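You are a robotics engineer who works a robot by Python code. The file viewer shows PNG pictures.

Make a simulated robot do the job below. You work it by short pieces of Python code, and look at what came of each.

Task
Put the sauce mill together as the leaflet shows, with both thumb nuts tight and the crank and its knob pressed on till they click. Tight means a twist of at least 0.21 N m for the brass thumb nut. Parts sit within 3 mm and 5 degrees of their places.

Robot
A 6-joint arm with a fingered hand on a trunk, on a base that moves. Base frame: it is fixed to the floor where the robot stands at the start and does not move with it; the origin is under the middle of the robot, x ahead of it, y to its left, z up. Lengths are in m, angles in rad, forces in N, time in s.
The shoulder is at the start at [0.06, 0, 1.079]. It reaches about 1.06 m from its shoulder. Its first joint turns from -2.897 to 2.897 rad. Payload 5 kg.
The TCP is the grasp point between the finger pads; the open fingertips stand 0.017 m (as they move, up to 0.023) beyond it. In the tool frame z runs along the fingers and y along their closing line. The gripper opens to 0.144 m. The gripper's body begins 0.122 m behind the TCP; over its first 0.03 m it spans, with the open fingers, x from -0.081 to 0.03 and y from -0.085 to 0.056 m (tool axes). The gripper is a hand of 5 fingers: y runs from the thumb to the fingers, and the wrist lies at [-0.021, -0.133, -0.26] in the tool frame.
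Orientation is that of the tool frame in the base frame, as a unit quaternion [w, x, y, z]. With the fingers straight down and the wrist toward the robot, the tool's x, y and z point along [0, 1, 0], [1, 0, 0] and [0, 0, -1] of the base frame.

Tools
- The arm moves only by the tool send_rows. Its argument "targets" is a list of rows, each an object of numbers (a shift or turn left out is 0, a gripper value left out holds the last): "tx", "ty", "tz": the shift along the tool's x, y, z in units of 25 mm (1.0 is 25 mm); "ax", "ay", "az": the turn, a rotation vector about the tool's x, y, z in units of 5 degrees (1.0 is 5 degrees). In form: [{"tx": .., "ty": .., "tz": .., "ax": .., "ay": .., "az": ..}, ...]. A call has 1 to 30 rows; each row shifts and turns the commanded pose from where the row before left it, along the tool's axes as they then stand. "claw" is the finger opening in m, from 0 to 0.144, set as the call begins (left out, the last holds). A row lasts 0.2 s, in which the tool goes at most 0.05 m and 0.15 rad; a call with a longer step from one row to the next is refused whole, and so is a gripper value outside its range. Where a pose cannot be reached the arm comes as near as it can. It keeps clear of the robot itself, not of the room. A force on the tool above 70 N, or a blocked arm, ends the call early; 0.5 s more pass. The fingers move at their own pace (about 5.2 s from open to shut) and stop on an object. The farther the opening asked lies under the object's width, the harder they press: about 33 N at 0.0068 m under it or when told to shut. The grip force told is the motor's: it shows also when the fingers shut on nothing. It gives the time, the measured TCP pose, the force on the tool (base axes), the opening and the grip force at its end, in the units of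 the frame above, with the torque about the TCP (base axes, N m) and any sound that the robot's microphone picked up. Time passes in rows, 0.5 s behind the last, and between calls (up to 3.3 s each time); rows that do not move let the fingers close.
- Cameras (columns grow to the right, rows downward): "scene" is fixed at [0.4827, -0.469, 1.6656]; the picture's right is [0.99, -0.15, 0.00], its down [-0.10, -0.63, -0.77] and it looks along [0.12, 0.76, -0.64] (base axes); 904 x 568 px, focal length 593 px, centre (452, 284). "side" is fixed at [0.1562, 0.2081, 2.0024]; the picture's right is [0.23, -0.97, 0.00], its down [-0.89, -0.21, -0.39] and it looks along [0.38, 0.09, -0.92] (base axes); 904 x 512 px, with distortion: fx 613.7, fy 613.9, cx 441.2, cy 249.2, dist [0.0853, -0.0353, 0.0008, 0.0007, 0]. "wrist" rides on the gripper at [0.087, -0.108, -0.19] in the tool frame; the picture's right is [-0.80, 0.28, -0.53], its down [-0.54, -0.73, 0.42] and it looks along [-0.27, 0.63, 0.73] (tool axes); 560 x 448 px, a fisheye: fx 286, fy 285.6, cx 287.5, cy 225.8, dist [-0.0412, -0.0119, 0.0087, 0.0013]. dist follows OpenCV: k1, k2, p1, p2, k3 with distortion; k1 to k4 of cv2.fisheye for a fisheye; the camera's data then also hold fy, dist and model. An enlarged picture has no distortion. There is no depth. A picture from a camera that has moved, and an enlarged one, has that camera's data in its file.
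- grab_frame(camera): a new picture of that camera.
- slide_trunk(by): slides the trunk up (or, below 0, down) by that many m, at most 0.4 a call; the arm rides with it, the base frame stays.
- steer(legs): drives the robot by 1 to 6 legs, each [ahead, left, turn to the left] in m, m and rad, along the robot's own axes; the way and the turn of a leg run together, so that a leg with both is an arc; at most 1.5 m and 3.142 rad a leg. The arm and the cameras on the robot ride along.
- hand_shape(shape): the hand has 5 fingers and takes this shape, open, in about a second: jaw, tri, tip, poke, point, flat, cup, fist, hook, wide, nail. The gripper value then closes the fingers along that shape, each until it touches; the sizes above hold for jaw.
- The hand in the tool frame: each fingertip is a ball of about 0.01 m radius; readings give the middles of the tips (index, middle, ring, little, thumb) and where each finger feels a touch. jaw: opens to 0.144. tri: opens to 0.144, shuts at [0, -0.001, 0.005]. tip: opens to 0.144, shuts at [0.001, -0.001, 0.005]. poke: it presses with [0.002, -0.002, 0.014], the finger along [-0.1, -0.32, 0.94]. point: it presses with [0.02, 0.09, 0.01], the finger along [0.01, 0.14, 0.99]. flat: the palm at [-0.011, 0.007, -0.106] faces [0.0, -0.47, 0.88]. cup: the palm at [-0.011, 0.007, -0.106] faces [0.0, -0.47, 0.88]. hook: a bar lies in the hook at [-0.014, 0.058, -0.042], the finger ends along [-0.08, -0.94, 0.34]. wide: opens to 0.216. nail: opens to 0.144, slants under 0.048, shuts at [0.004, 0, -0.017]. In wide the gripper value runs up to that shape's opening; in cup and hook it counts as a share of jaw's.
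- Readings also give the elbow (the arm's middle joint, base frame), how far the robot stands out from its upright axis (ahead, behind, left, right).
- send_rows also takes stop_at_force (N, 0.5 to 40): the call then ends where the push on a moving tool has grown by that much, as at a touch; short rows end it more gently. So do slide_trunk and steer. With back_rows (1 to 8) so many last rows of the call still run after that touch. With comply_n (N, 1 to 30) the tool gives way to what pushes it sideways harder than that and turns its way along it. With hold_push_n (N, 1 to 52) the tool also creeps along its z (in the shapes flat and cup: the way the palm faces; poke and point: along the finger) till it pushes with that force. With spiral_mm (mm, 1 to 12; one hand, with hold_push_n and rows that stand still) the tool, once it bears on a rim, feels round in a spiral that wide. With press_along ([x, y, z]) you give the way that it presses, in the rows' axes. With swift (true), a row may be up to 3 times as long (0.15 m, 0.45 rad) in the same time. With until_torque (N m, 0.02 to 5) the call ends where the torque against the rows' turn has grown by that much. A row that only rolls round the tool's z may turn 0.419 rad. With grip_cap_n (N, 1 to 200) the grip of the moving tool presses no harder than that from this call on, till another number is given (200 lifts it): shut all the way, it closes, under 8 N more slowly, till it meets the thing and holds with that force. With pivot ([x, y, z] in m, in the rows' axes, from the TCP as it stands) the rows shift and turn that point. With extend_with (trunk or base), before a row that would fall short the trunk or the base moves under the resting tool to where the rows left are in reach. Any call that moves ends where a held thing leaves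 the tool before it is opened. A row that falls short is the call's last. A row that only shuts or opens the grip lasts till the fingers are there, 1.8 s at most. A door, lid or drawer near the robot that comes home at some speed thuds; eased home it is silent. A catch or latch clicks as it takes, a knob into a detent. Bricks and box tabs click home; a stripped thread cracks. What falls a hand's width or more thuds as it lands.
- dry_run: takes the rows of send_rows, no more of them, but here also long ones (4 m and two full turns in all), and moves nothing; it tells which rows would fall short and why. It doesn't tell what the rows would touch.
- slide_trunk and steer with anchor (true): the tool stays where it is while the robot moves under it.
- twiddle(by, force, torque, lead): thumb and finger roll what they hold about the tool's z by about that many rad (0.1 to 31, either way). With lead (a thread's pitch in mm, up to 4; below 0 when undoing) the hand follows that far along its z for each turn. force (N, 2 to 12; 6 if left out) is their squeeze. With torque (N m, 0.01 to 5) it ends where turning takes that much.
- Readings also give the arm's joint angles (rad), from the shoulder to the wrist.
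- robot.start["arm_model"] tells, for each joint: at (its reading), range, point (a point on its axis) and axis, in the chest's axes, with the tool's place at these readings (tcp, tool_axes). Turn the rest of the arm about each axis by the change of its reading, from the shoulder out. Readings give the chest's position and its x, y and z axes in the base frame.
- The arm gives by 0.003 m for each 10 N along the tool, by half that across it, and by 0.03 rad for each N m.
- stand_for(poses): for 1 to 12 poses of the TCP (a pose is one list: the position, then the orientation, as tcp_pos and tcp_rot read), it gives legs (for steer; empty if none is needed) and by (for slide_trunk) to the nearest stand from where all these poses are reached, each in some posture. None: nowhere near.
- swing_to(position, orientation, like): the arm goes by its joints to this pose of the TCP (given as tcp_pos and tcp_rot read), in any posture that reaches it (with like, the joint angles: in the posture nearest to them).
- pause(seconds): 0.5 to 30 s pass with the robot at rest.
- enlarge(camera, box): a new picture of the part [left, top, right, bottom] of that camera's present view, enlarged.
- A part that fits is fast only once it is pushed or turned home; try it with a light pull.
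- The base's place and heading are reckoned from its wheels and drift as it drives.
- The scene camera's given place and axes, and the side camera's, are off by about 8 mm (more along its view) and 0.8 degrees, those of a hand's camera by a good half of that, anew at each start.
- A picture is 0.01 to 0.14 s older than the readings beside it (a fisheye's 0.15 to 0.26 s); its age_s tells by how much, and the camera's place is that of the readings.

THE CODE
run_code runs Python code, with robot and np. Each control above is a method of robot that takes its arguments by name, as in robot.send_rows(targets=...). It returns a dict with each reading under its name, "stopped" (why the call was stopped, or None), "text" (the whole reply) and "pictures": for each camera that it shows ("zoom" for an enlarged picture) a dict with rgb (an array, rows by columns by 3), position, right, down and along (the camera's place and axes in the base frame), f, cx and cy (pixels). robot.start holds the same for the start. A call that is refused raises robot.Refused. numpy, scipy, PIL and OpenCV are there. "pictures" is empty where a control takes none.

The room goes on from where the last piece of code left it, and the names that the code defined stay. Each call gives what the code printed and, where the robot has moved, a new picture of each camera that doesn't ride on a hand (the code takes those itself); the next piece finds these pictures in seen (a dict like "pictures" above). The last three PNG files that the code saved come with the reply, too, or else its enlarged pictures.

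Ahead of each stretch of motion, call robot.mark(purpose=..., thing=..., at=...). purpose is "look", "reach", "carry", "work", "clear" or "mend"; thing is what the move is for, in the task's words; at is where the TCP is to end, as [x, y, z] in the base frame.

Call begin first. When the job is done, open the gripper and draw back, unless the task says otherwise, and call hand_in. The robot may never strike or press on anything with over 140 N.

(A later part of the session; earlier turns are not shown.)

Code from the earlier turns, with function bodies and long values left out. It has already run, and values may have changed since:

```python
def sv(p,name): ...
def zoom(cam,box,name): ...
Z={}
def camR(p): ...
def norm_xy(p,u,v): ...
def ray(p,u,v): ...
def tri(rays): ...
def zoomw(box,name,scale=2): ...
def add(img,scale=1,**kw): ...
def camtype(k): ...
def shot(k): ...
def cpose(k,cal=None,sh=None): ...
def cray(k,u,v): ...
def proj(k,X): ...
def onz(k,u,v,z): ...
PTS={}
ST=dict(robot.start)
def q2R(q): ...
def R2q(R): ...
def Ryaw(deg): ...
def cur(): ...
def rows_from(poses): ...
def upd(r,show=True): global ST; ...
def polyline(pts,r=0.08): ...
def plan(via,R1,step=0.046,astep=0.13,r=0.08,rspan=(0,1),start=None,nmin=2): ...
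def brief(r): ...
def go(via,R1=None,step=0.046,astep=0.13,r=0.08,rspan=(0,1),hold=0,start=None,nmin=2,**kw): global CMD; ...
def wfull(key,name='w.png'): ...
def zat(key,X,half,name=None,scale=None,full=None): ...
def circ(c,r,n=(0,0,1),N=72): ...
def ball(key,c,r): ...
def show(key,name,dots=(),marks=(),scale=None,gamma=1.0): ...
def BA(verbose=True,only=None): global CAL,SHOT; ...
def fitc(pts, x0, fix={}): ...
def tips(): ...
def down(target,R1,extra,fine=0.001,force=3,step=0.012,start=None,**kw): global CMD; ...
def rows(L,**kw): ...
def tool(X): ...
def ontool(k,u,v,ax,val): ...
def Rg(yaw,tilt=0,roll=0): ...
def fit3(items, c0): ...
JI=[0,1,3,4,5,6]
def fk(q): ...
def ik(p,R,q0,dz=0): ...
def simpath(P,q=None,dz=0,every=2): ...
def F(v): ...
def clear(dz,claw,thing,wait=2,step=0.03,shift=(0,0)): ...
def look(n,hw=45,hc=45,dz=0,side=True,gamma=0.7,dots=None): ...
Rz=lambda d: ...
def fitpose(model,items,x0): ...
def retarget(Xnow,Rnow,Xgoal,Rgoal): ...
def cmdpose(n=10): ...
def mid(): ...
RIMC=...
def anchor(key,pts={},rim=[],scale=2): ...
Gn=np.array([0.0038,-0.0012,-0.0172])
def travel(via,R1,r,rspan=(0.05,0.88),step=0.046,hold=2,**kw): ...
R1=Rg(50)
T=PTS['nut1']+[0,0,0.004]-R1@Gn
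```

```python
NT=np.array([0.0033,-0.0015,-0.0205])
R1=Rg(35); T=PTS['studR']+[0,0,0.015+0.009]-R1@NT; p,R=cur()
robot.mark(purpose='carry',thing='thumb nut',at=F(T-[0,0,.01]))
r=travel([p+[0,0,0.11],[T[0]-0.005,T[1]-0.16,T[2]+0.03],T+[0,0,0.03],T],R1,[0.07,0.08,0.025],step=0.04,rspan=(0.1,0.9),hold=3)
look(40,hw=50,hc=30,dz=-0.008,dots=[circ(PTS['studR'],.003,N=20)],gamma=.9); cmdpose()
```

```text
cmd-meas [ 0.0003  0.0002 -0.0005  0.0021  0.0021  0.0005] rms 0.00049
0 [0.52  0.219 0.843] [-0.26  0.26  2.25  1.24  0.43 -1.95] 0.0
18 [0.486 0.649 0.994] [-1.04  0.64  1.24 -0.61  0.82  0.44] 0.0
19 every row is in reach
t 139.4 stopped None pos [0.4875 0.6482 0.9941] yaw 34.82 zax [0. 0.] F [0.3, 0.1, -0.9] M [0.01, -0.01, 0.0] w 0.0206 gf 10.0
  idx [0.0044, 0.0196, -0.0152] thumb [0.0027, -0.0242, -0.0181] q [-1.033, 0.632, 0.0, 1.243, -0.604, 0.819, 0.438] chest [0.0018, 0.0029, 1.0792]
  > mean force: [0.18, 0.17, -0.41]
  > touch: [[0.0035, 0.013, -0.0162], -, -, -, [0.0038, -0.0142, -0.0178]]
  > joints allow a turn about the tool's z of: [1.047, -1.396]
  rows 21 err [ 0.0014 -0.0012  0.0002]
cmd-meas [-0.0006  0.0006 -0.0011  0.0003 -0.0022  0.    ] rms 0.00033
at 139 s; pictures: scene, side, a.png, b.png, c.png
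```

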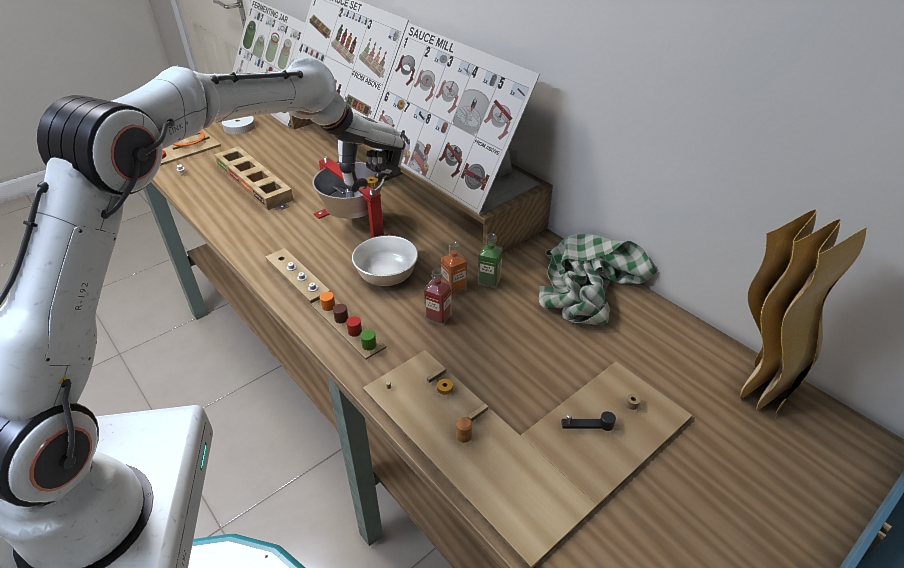

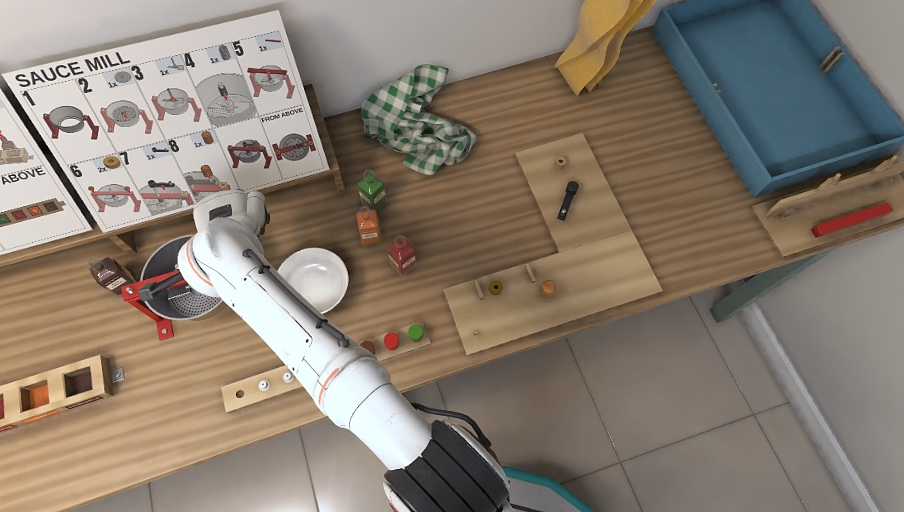

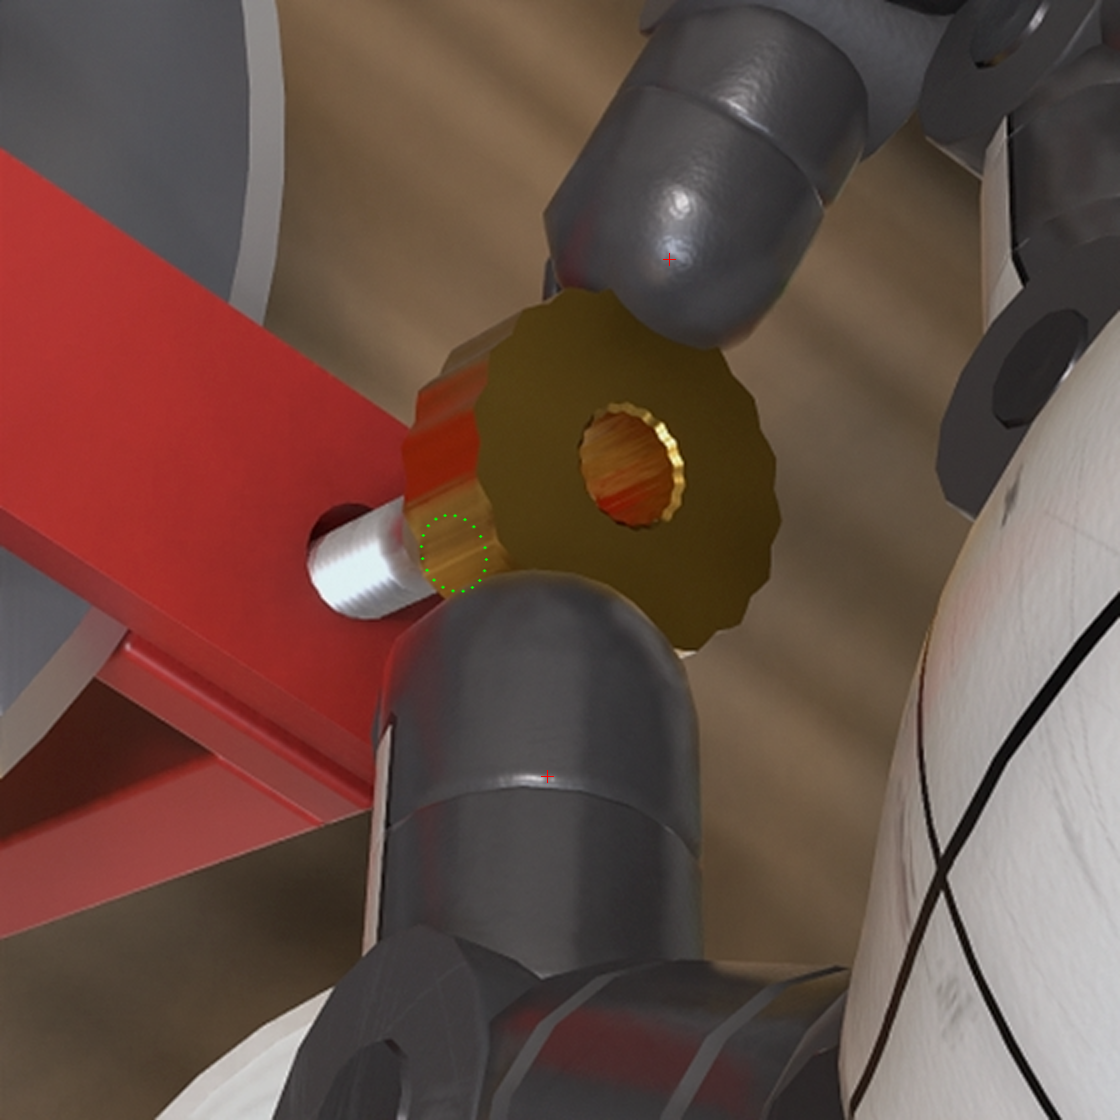

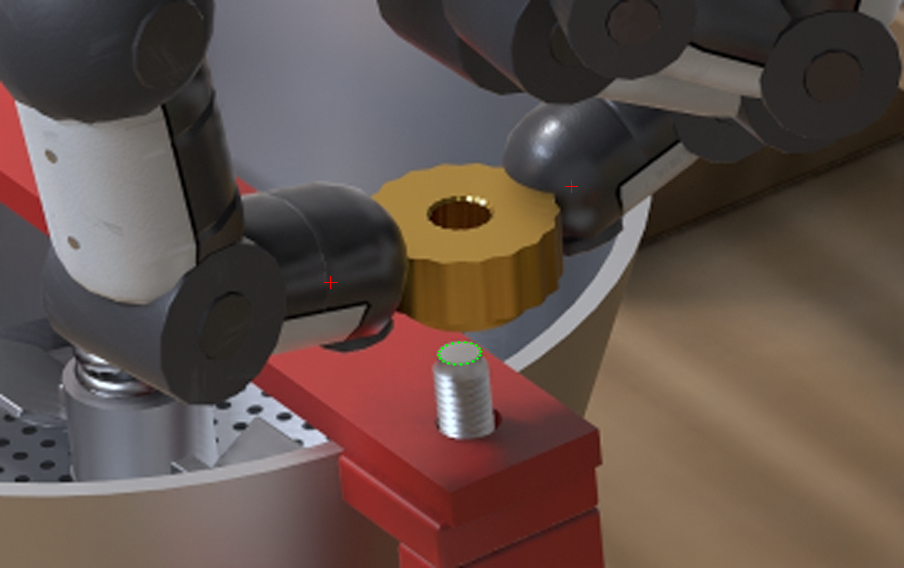

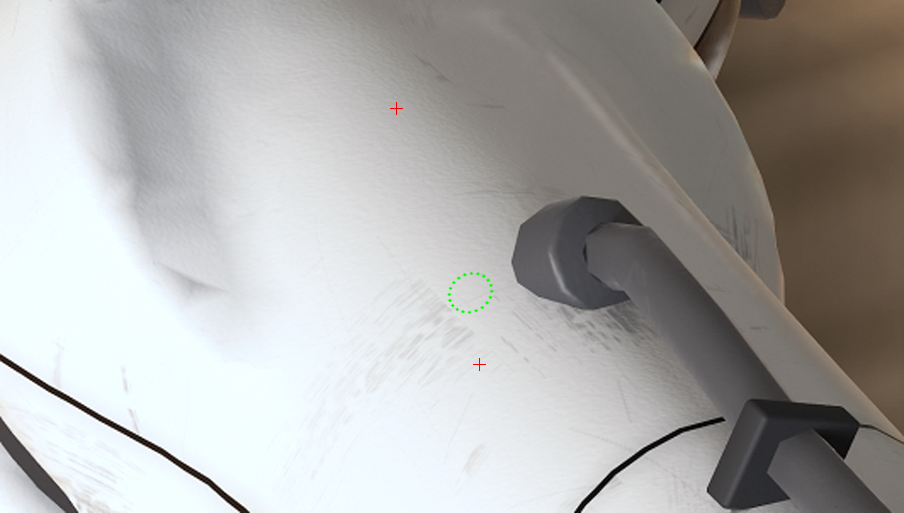

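```python
PTS['baseR']=np.r_[PTS['studR'][:2],0.9786]; PTS['baseL']=np.r_[PTS['studL'][:2],0.9786]
uv=proj('w40_a',circ(PTS['baseR'],.004))*2; c=proj('w40_a',PTS['baseR'])[0]*2; print(c,uv.min(0),uv.max(0))
cu=c[0]+309-uv[:,0].min(); cv_=c[1]+619-uv[:,1].max()
anchor('w40_a',dict(baseR=(cu,cv_)))
X,e=tri([cray('w40_a',633/2,466/2),cray('c_t40',461,213)]); print(X,e,X-PTS['studR'],tool(X))
print(fit3([('w40_a',[(566,287),(521,310),(491,351),(475,409),(478,470),(776,460),(781,520),(770,579),(739,627),(757,404)],2,.0142,0),('c_t40',[(461,213)],1,0,0),('w40_a',[(633,466)],2,0,0),('c_t40',[(477,164),(443,164),(455,265),(492,262),(559,206),(553,232)],1,.0142,0)],X))
for k,f in [('w40_a','a.png'),('c_t40','b.png')]: show(k,f,[circ(X,.0142),circ(X-[0,0,.0105],.0142),circ(PTS['baseR'],.004,N=30),circ(RIMC[:3],RIMC[3],N=200)])
```

```text
[378.9036 587.7346] [336.2265 538.8597] [420.9149 637.2836]
shot [ 0.001   0.0006 -0.0001 -0.003   0.0045 -0.0013] res [0.4 0.2 0.2]
[0.4852 0.6492 1.0145] [np.float64(9.231070624058143e-05), np.float64(9.231070624046738e-05)] [ 0.0022 -0.002   0.0241] [ 0.0021 -0.0013 -0.0204]
(array([0.4852, 0.6491, 1.0144]), array([3.0394, 0.1659]), np.float64(0.0003362785332667439))
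at 139 s; pictures: a.png, b.png
```

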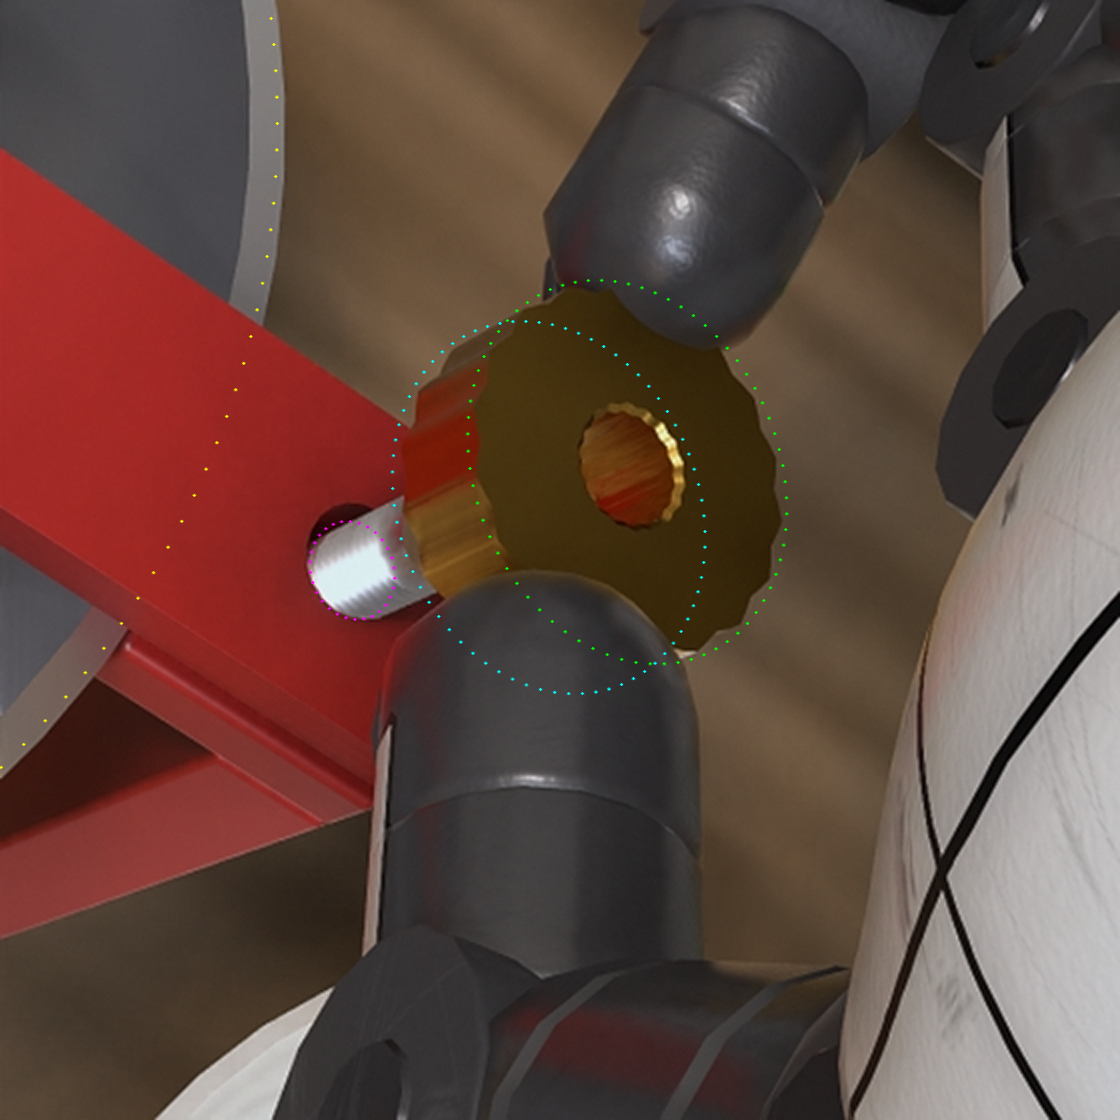

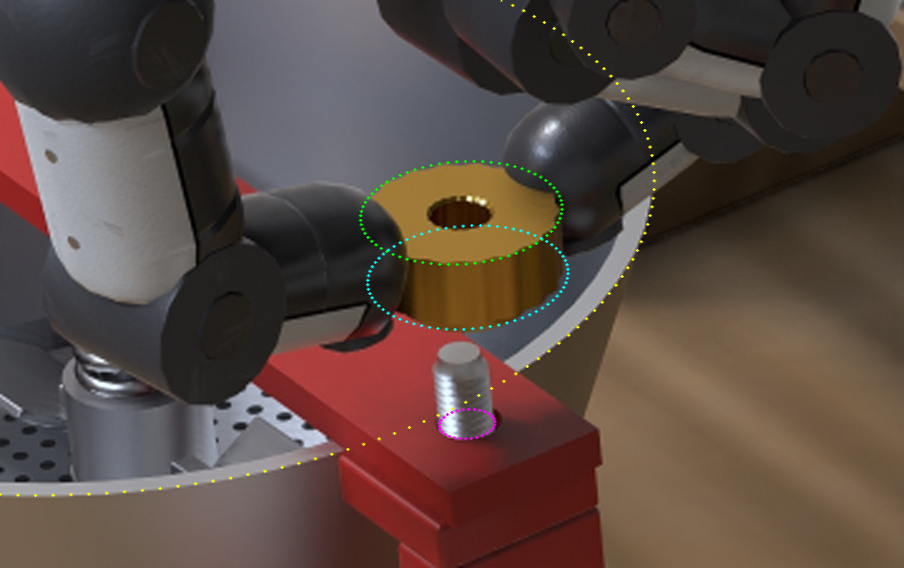

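```python
def cst(): return (cmdpose(12)[0],cur()[1])
def nutoff(n,base,wb,wc,sc):
    k=f'w{n}_a'; uv=proj(k,circ(PTS[base],.004))*2; c=proj(k,PTS[base])[0]*2
    if wb: anchor(k,{base:(c[0]+wb[0]-uv[:,0].min(),c[1]+wb[1]-uv[:,1].max())})
    X,e=tri([cray(k,wc[0]/2,wc[1]/2),cray(f'c_t{n}',*sc)]); print('nut top',X,np.round(e,4),'rel base',X-PTS[base],'tool',tool(X)); return X
p,R=cur(); goal=p+[-0.0018,0.002,0]
r=go([goal-[0,0,0.0065]],R,step=0.003,start=cst(),hold=1)
p,R=cur(); e=goal-p; e[2]=0; print('left',e)
assert np.linalg.norm(e)<0.003
r=down(p+e-[0,0,0.0005],R,0.007,fine=0.001,force=3,step=0.003)
print('left',goal-cur()[0])
look(41,hw=50,hc=30,dz=-0.008,gamma=.9,side=False)
```

```text
cmd-meas [-0.0006  0.0006 -0.0012  0.0006 -0.0024 -0.0004] rms 0.00033
t 140.1 stopped None pos [0.4858 0.65   0.9897] yaw 34.87 zax [-0.0009 -0.0018] F [-0.3, 0.0, 0.2] M [-0.01, -0.03, 0.0] w 0.0206 gf 9.8
  idx [0.0044, 0.0196, -0.0152] thumb [0.0027, -0.0242, -0.0181] q [-1.037, 0.637, 0.0, 1.248, -0.609, 0.808, 0.452] chest [0.0018, 0.003, 1.0792]
  > touch: [[0.003, 0.013, -0.0165], -, -, -, [0.0038, -0.0157, -0.0178]]
  > joints allow a turn about the tool's z of: [1.047, -1.396]
  rows 3 err [ 0.0001 -0.0002  0.0021]
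left [-0.0001  0.0002  0.    ]
t 142.4 stopped None pos [0.485  0.6498 0.9793] yaw 34.87 zax [-0.0027 -0.0008] F [0.6, 0.2, 0.1] M [0.01, 0.02, -0.01] w 0.0206 gf 10.1
  idx [0.0044, 0.0196, -0.0152] thumb [0.0032, -0.0229, -0.0179] q [-1.038, 0.641, 0.0, 1.264, -0.614, 0.789, 0.471] chest [0.0018, 0.0029, 1.0792]
  > touch: [[0.0025, 0.0134, -0.016], -, -, -, [0.0038, -0.0151, -0.0178]]
  > joints allow a turn about the tool's z of: [1.047, -1.396]
  rows 9 rel target [-0.0007 -0.0004 -0.0099] tips [0.4986 0.6646 0.9945] [0.4644 0.6393 0.9973]
left [0.0007 0.0004 0.0148]
at 142 s; pictures: scene, side, a.png, b.png
```

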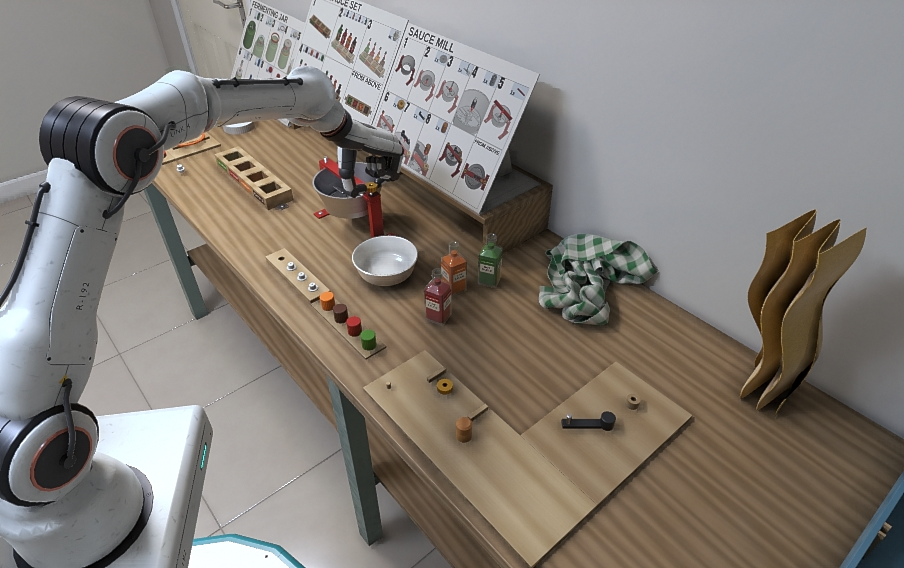

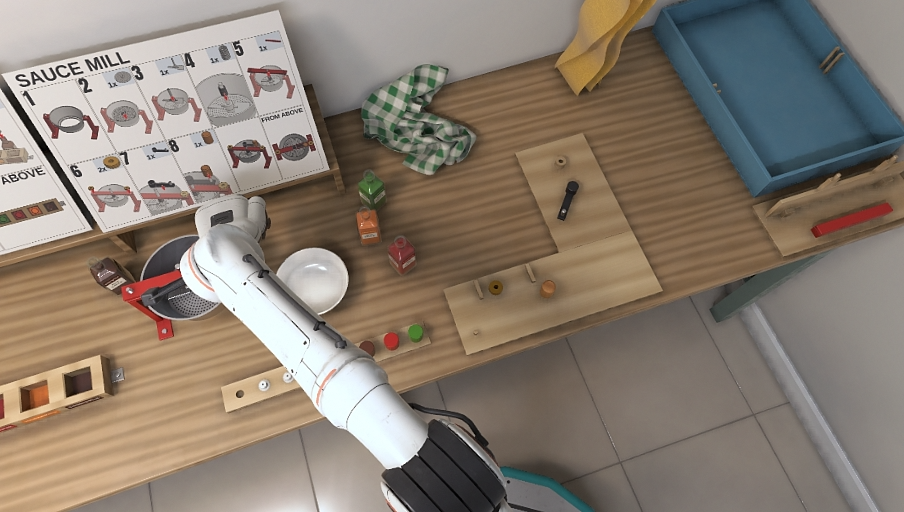

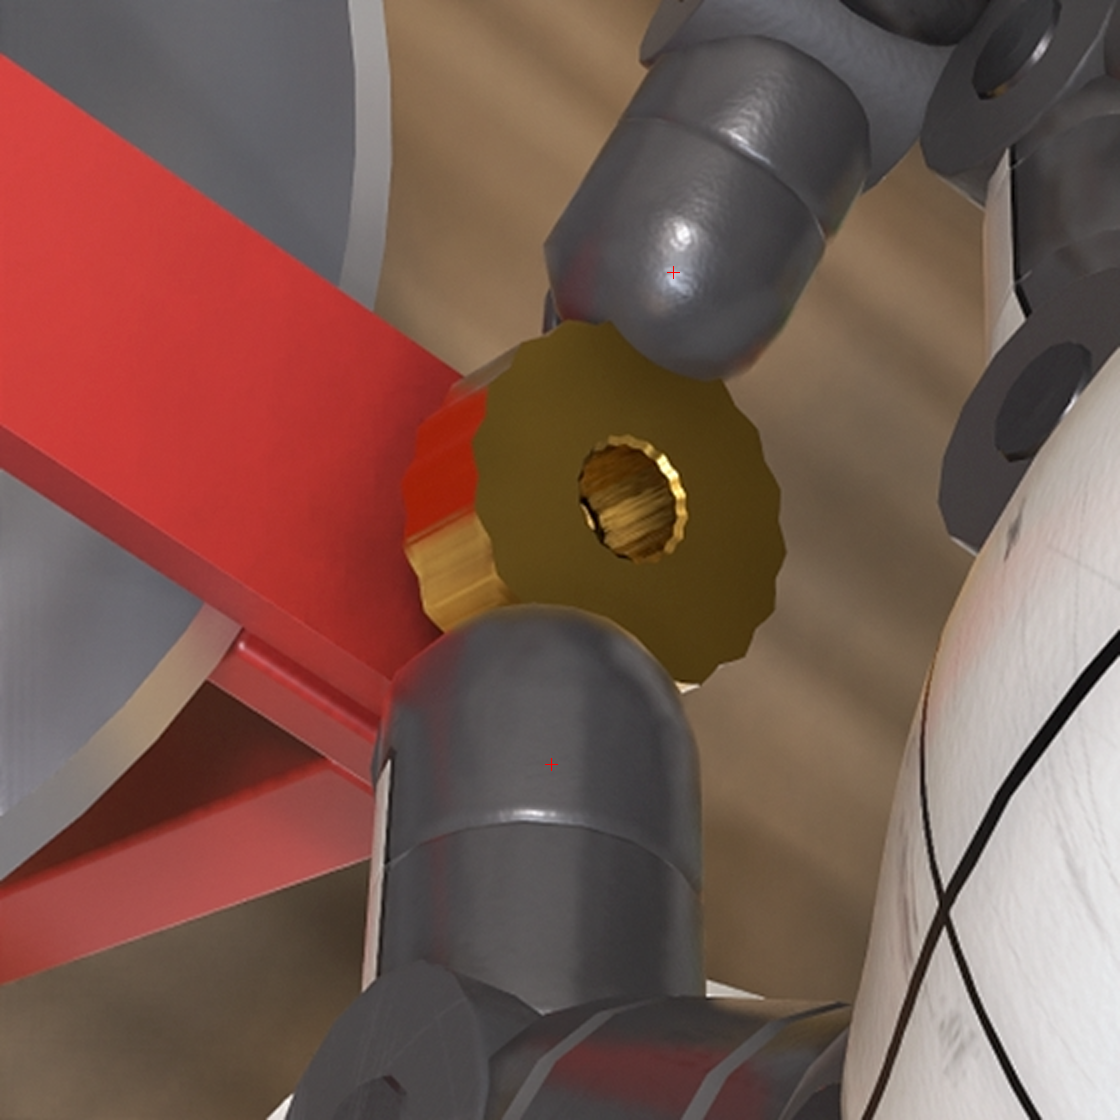

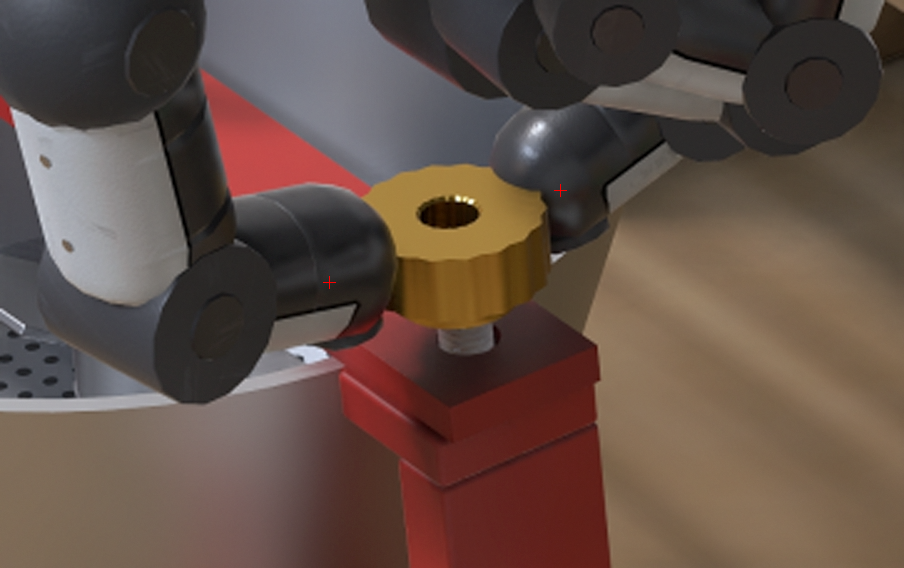

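```python
X=nutoff(41,'baseR',None,(633,499),(449,213))
r=rows([{'tz':0.0007/.025}]*7,stop_at_force=2.5)
look(42,hw=50,hc=30,dz=-0.008,gamma=.9,side=False)
```

```text
nut top [0.4816 0.652  0.9989] [0.0009 0.0009] rel base [-0.0014  0.0008  0.0203] tool [ 0.0038 -0.0015 -0.0196]
t 143.8 stopped stopped in row 5: the force on the tool changed by as much as was asked; the commanded pose now lies on the row's line, as far along as the tool got pos [0.4855 0.6499 0.9773] yaw 34.87 zax [-0.0036 -0.0026] F [1.7, -0.2, -0.9] M [-0.01, 0.04, -0.05] w 0.0213 gf 9.4
  idx [0.0035, 0.0201, -0.0155] thumb [0.0032, -0.0229, -0.0179] q [-1.037, 0.644, 0.0, 1.265, -0.614, 0.785, 0.476] chest [0.0019, 0.0028, 1.0792]
  > touch: [[0.0028, 0.0131, -0.0162], -, -, -, [0.0034, -0.0153, -0.0164]]
  > joints allow a turn about the tool's z of: [1.047, -1.396]
  > stopped in row 5: the force on the tool changed by as much as was asked; the commanded pose now lies on the row's line, as far along as the tool got
at 144 s; pictures: scene, side, a.png, b.png
```

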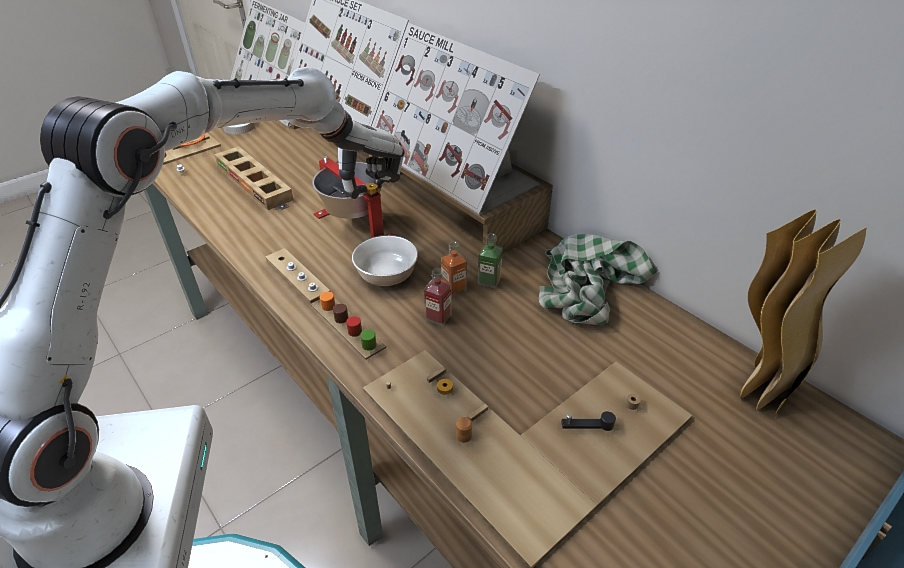

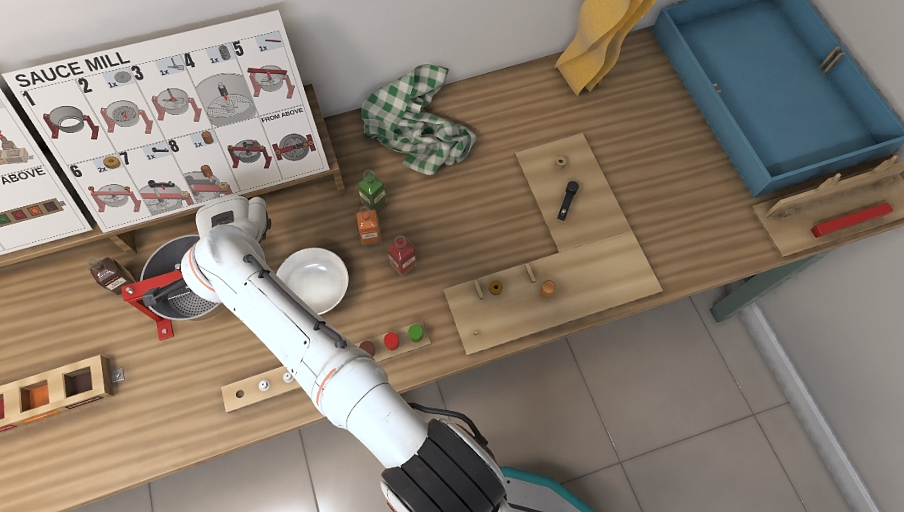

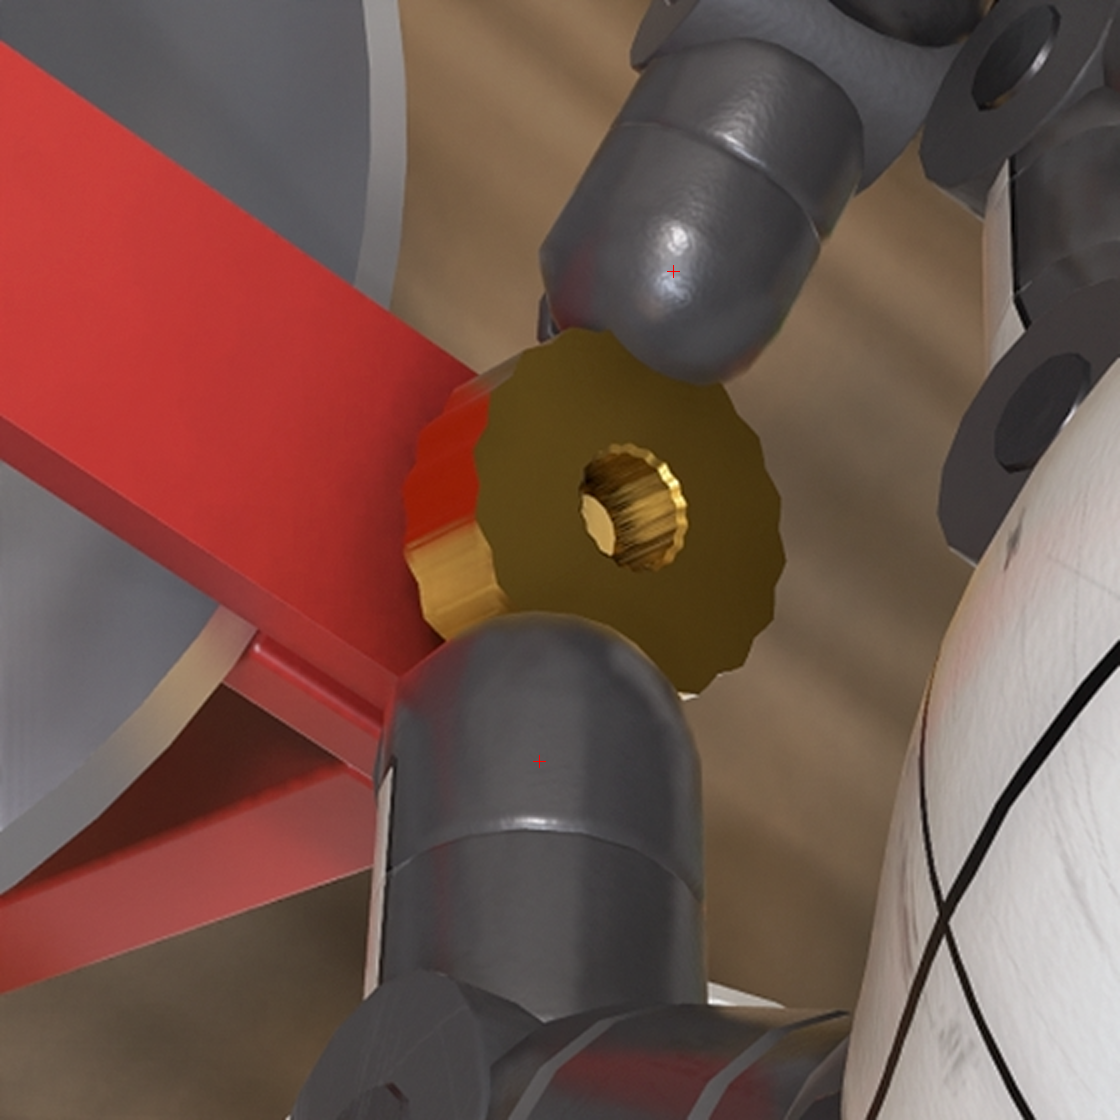

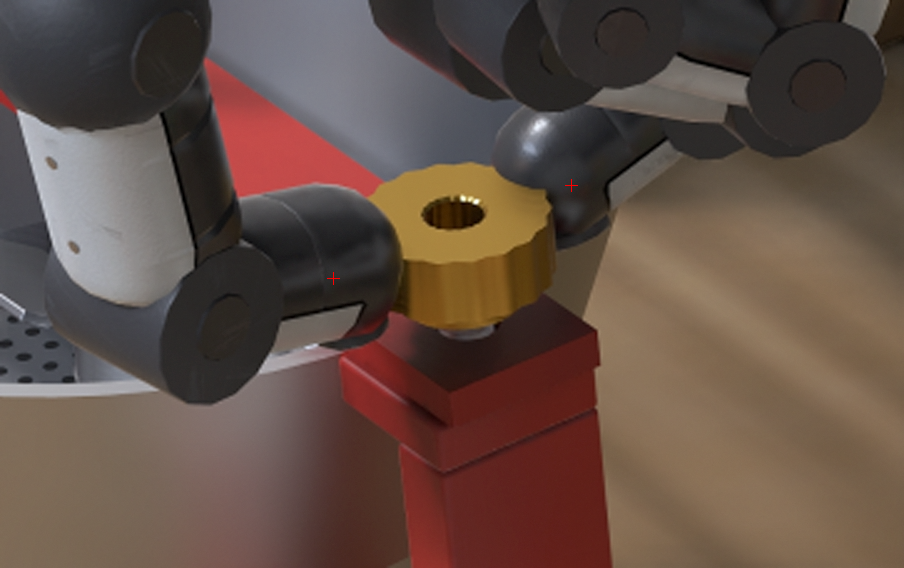

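```python
X=nutoff(42,'baseR',None,(634,508),(454,213))
def zon(k,u,v,xy):
    X,e=tri([cray(k,u,v),(np.r_[xy[:2],0],np.array([0,0,1.]))]); return round(X[2],4),round(2*e[0],4)
print('z from scene',zon('c_t42',454,213,PTS['studR']))
robot.mark(purpose='work',thing='thumb nut',at=F(cur()[0]-[0,0,.0035]))
r=upd(robot.twiddle(by=6.3,force=7,lead=1.25),False); brief(r)
look(43,hw=50,hc=30,dz=-0.008,gamma=.9,side=False)
```

```text
nut top [0.4823 0.651  0.9972] [0.0007 0.0007] rel base [-0.0007 -0.0003  0.0186] tool [ 0.0027 -0.0021 -0.0199]
z from scene (np.float64(0.9975), np.float64(0.0002))
t 164.3 stopped None pos [0.4851 0.6503 0.9769] yaw 34.87 zax [-0.0027 -0.0008] F [-0.2, 1.3, -0.3] M [0.01, 0.01, 0.02] w 0.0281 gf 0.1
  idx [0.0085, 0.0236, -0.0168] thumb [-0.0035, -0.0256, -0.0175] q [-1.038, 0.644, 0.0, 1.265, -0.616, 0.784, 0.476] chest [0.0018, 0.0029, 1.0792]
  > fingers rolled: 6.283
  > strokes: 10
at 164 s; pictures: scene, side, a.png, b.png
```

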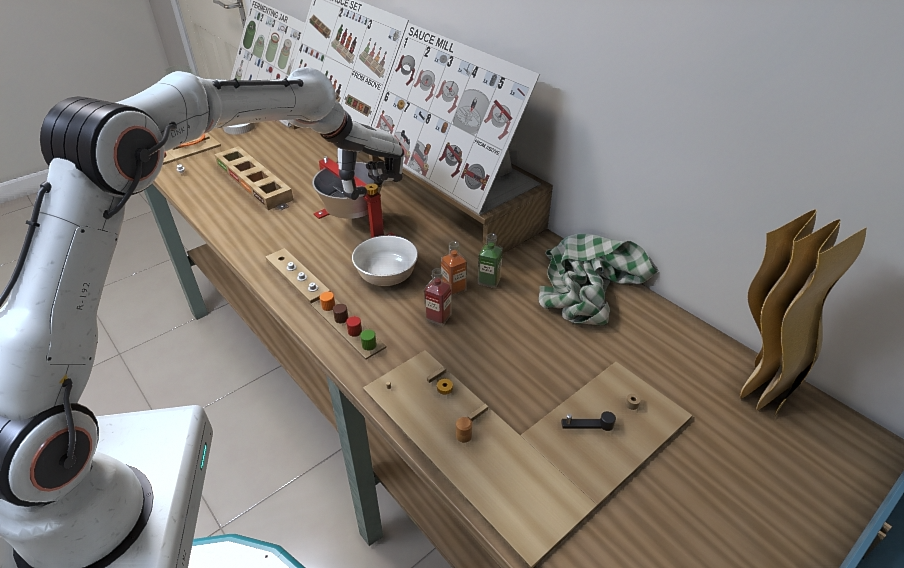

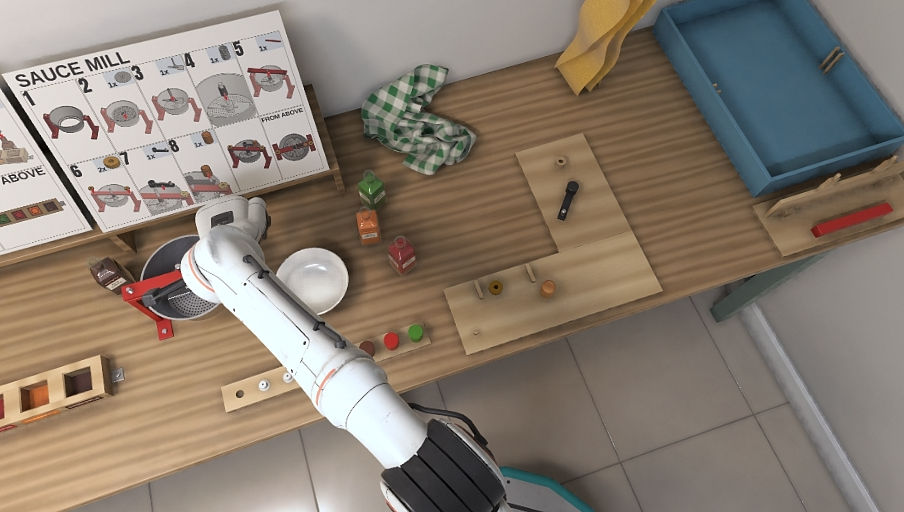

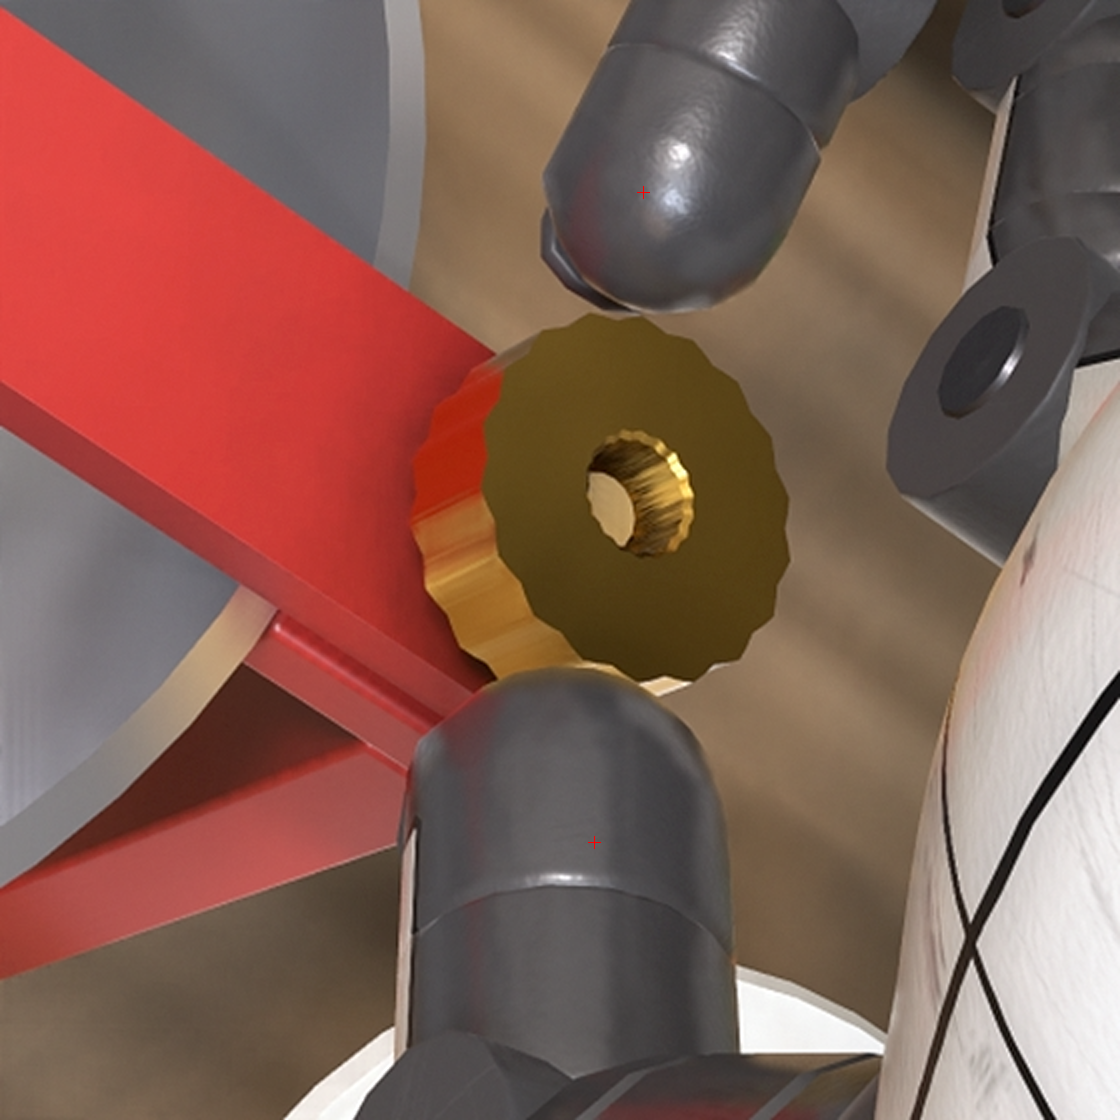

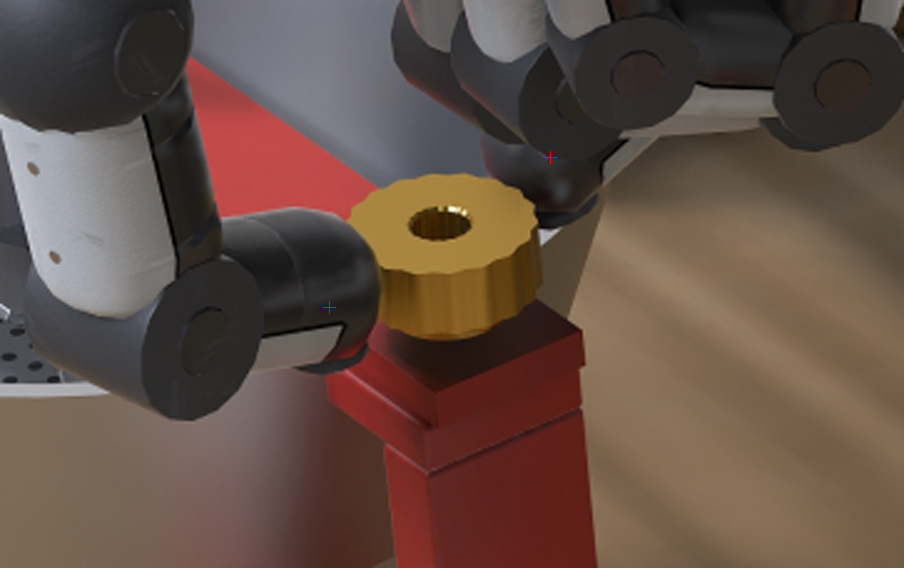

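```python
print('z from scene',zon('c_t43',440,223,PTS['studR']))
r=rows([{'tz':0.0005/.025}],grip_cap_n=200)
r=upd(robot.twiddle(by=18,force=8,lead=1.25,torque=0.3),False); brief(r)
look(44,hw=50,hc=30,dz=-0.008,gamma=.9,side=False)
```

```text
z from scene (np.float64(0.9959), np.float64(0.0002))
t 165.0 stopped None pos [0.4852 0.6502 0.977 ] yaw 34.87 zax [-0.0027 -0.0008] F [0.0, 0.0, -0.7] M [-0.04, -0.02, -0.03] w 0.0319 gf 0.1
  idx [0.0029, 0.0261, -0.0163] thumb [0.0036, -0.0272, -0.0184] q [-1.037, 0.646, 0.0, 1.264, -0.614, 0.782, 0.476] chest [0.0018, 0.0029, 1.0792]
  > joints allow a turn about the tool's z of: [1.047, -1.396]
t 245.2 stopped None pos [0.4816 0.6478 0.9813] yaw -5.43 zax [0.0034 0.0112] F [0.4, -0.6, -0.1] M [0.01, 0.03, 0.0] w 0.0313 gf 0.1
  idx [0.0029, 0.0261, -0.0163] thumb [0.0018, -0.0265, -0.0175] q [-1.148, 0.822, 0.0, 0.962, -1.061, 1.412, 1.042] chest [0.0017, 0.0031, 1.0792]
  > mean force: [-0.61, -0.93, 0.34]
  > fingers rolled: 17.314
  > strokes: 26
at 245 s; pictures: scene, side, a.png, b.png
```

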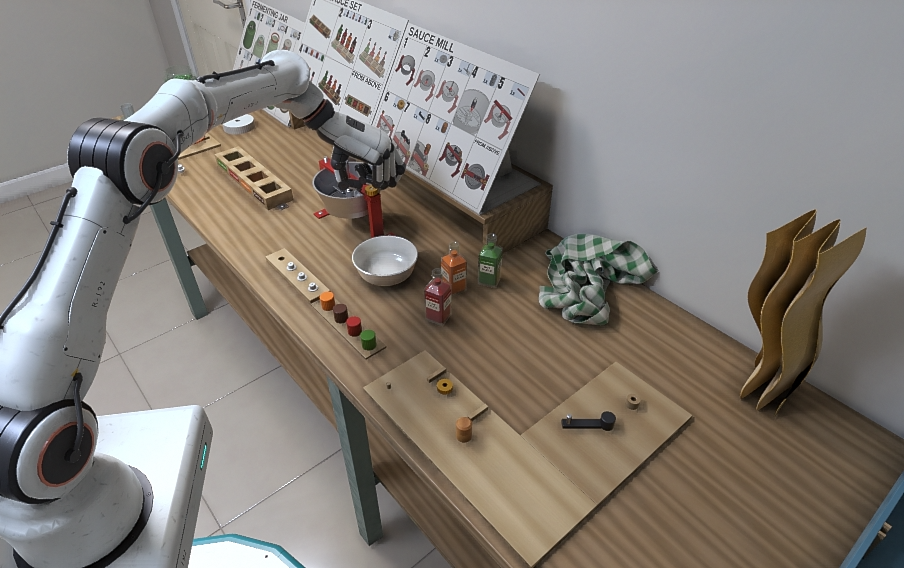

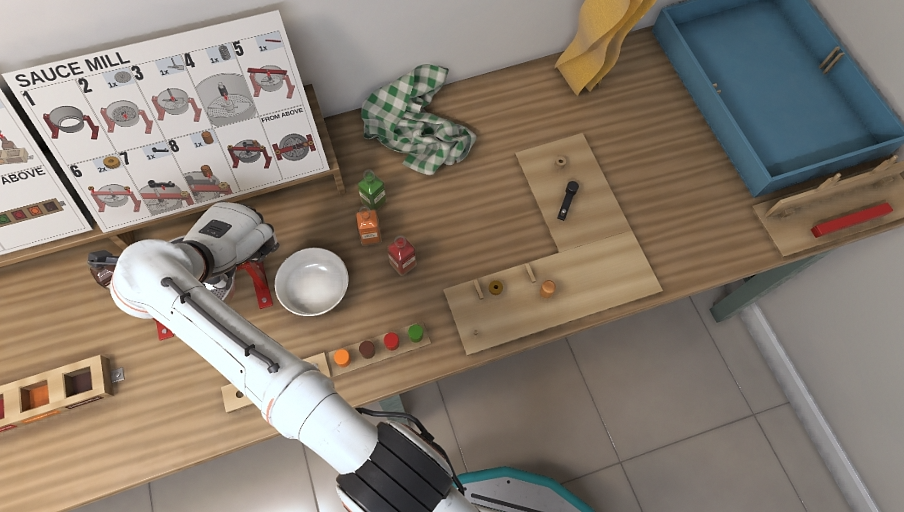

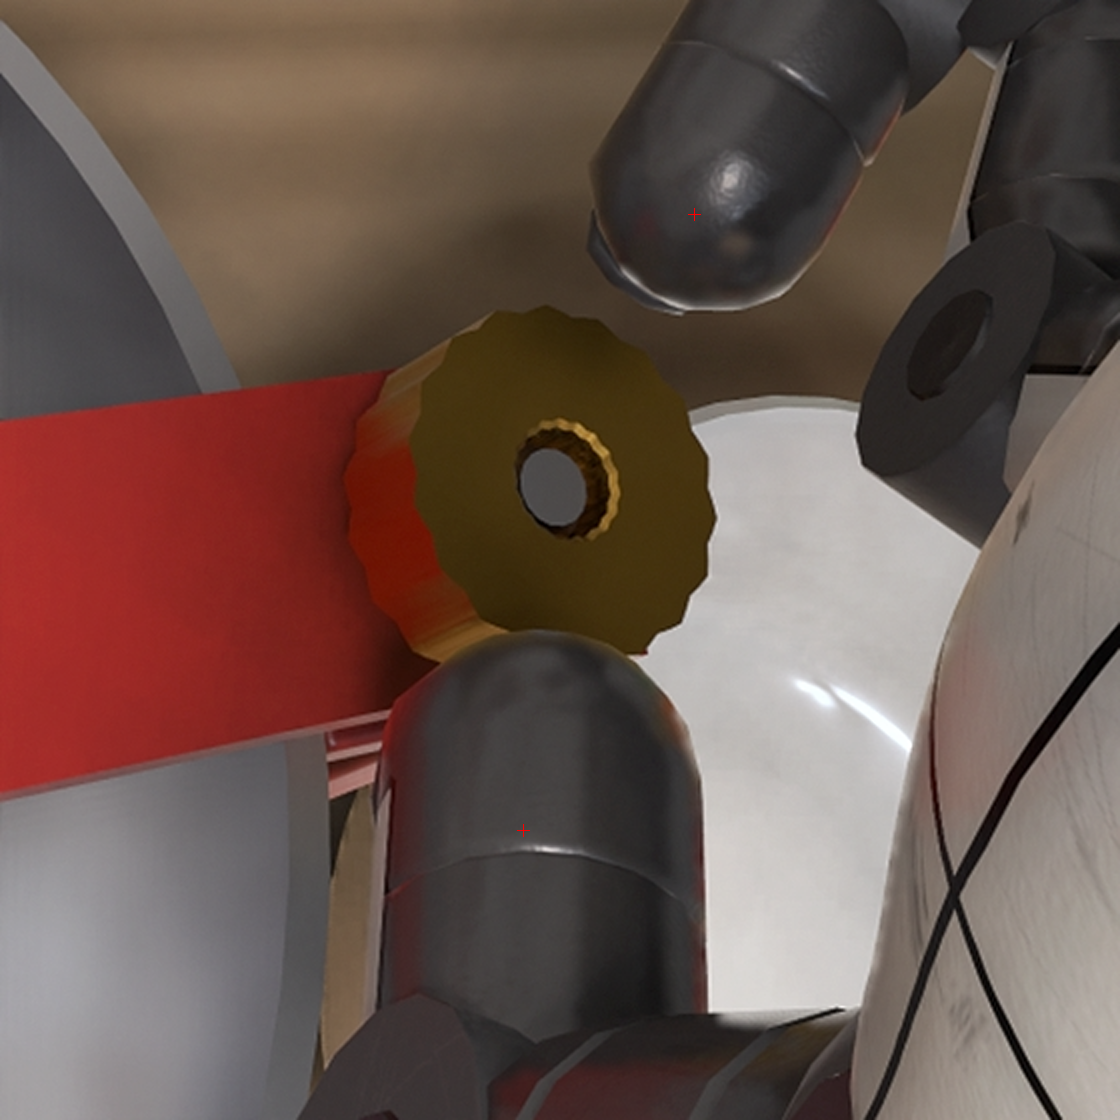

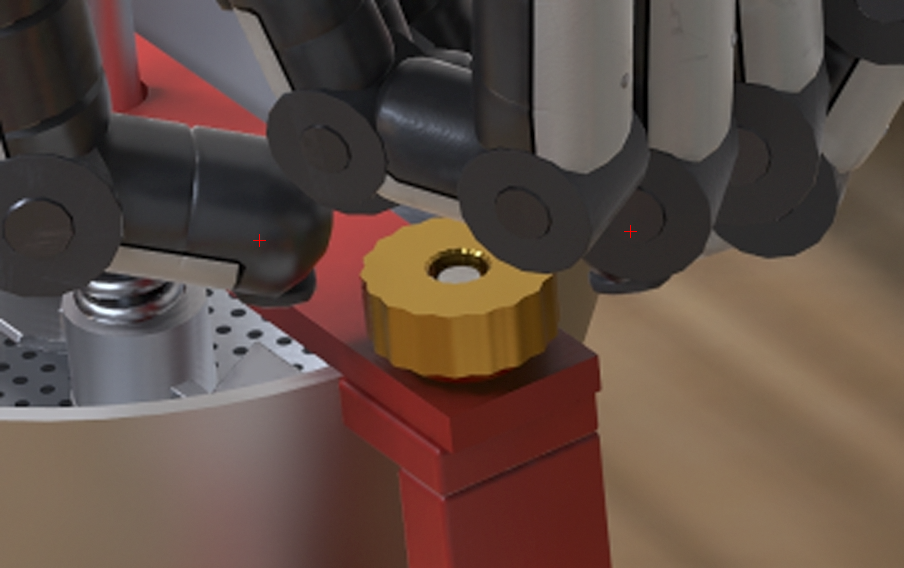

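```python
print({k:(v if k not in('pictures','text') else '...') for k,v in ST.items()} if isinstance(ST,dict) else ST)
look(45)
```

```text
{'stopped': None, 'text': '...', 't': 245.2, 'tcp_pos': [0.4816, 0.6478, 0.9813], 'tcp_rot': [-0.003, 0.74, 0.673, 0.005], 'ft_force': [0.4, -0.6, -0.1], 'mean force': [-0.61, -0.93, 0.34], 'moment': [0.01, 0.03, 0.0], 'grip_width': 0.0313, 'grip_force': 0.1, 'shape': 'nail', 'fingertips': [[0.0029, 0.0261, -0.0163], [-0.0117, -0.0046, -0.0682], [-0.0344, -0.0105, -0.0799], [-0.0518, -0.0126, -0.0877], [0.0018, -0.0265, -0.0175]], 'joint angles': [-1.148, 0.822, 0.0, 0.962, -1.061, 1.412, 1.042], 'elbow': [0.1779, 0.2623, 1.2913], 'trunk travel left (down, up)': [-0.488, 0.102], 'robot x, y, heading': [0.0006, 0.0001, 0.005], 'stands out': [0.568, 0.319, 0.763, 0.319], 'chest position': [0.0017, 0.0031, 1.0792], 'chest axes': [[1.0, 0.0, -0.0006], [0.0, 1.0, -0.0024], [0.0006, 0.0024, 1.0]], 'fingers rolled': 17.314, 'strokes': 26}
at 245 s; pictures: a.png, b.png, c.png
```

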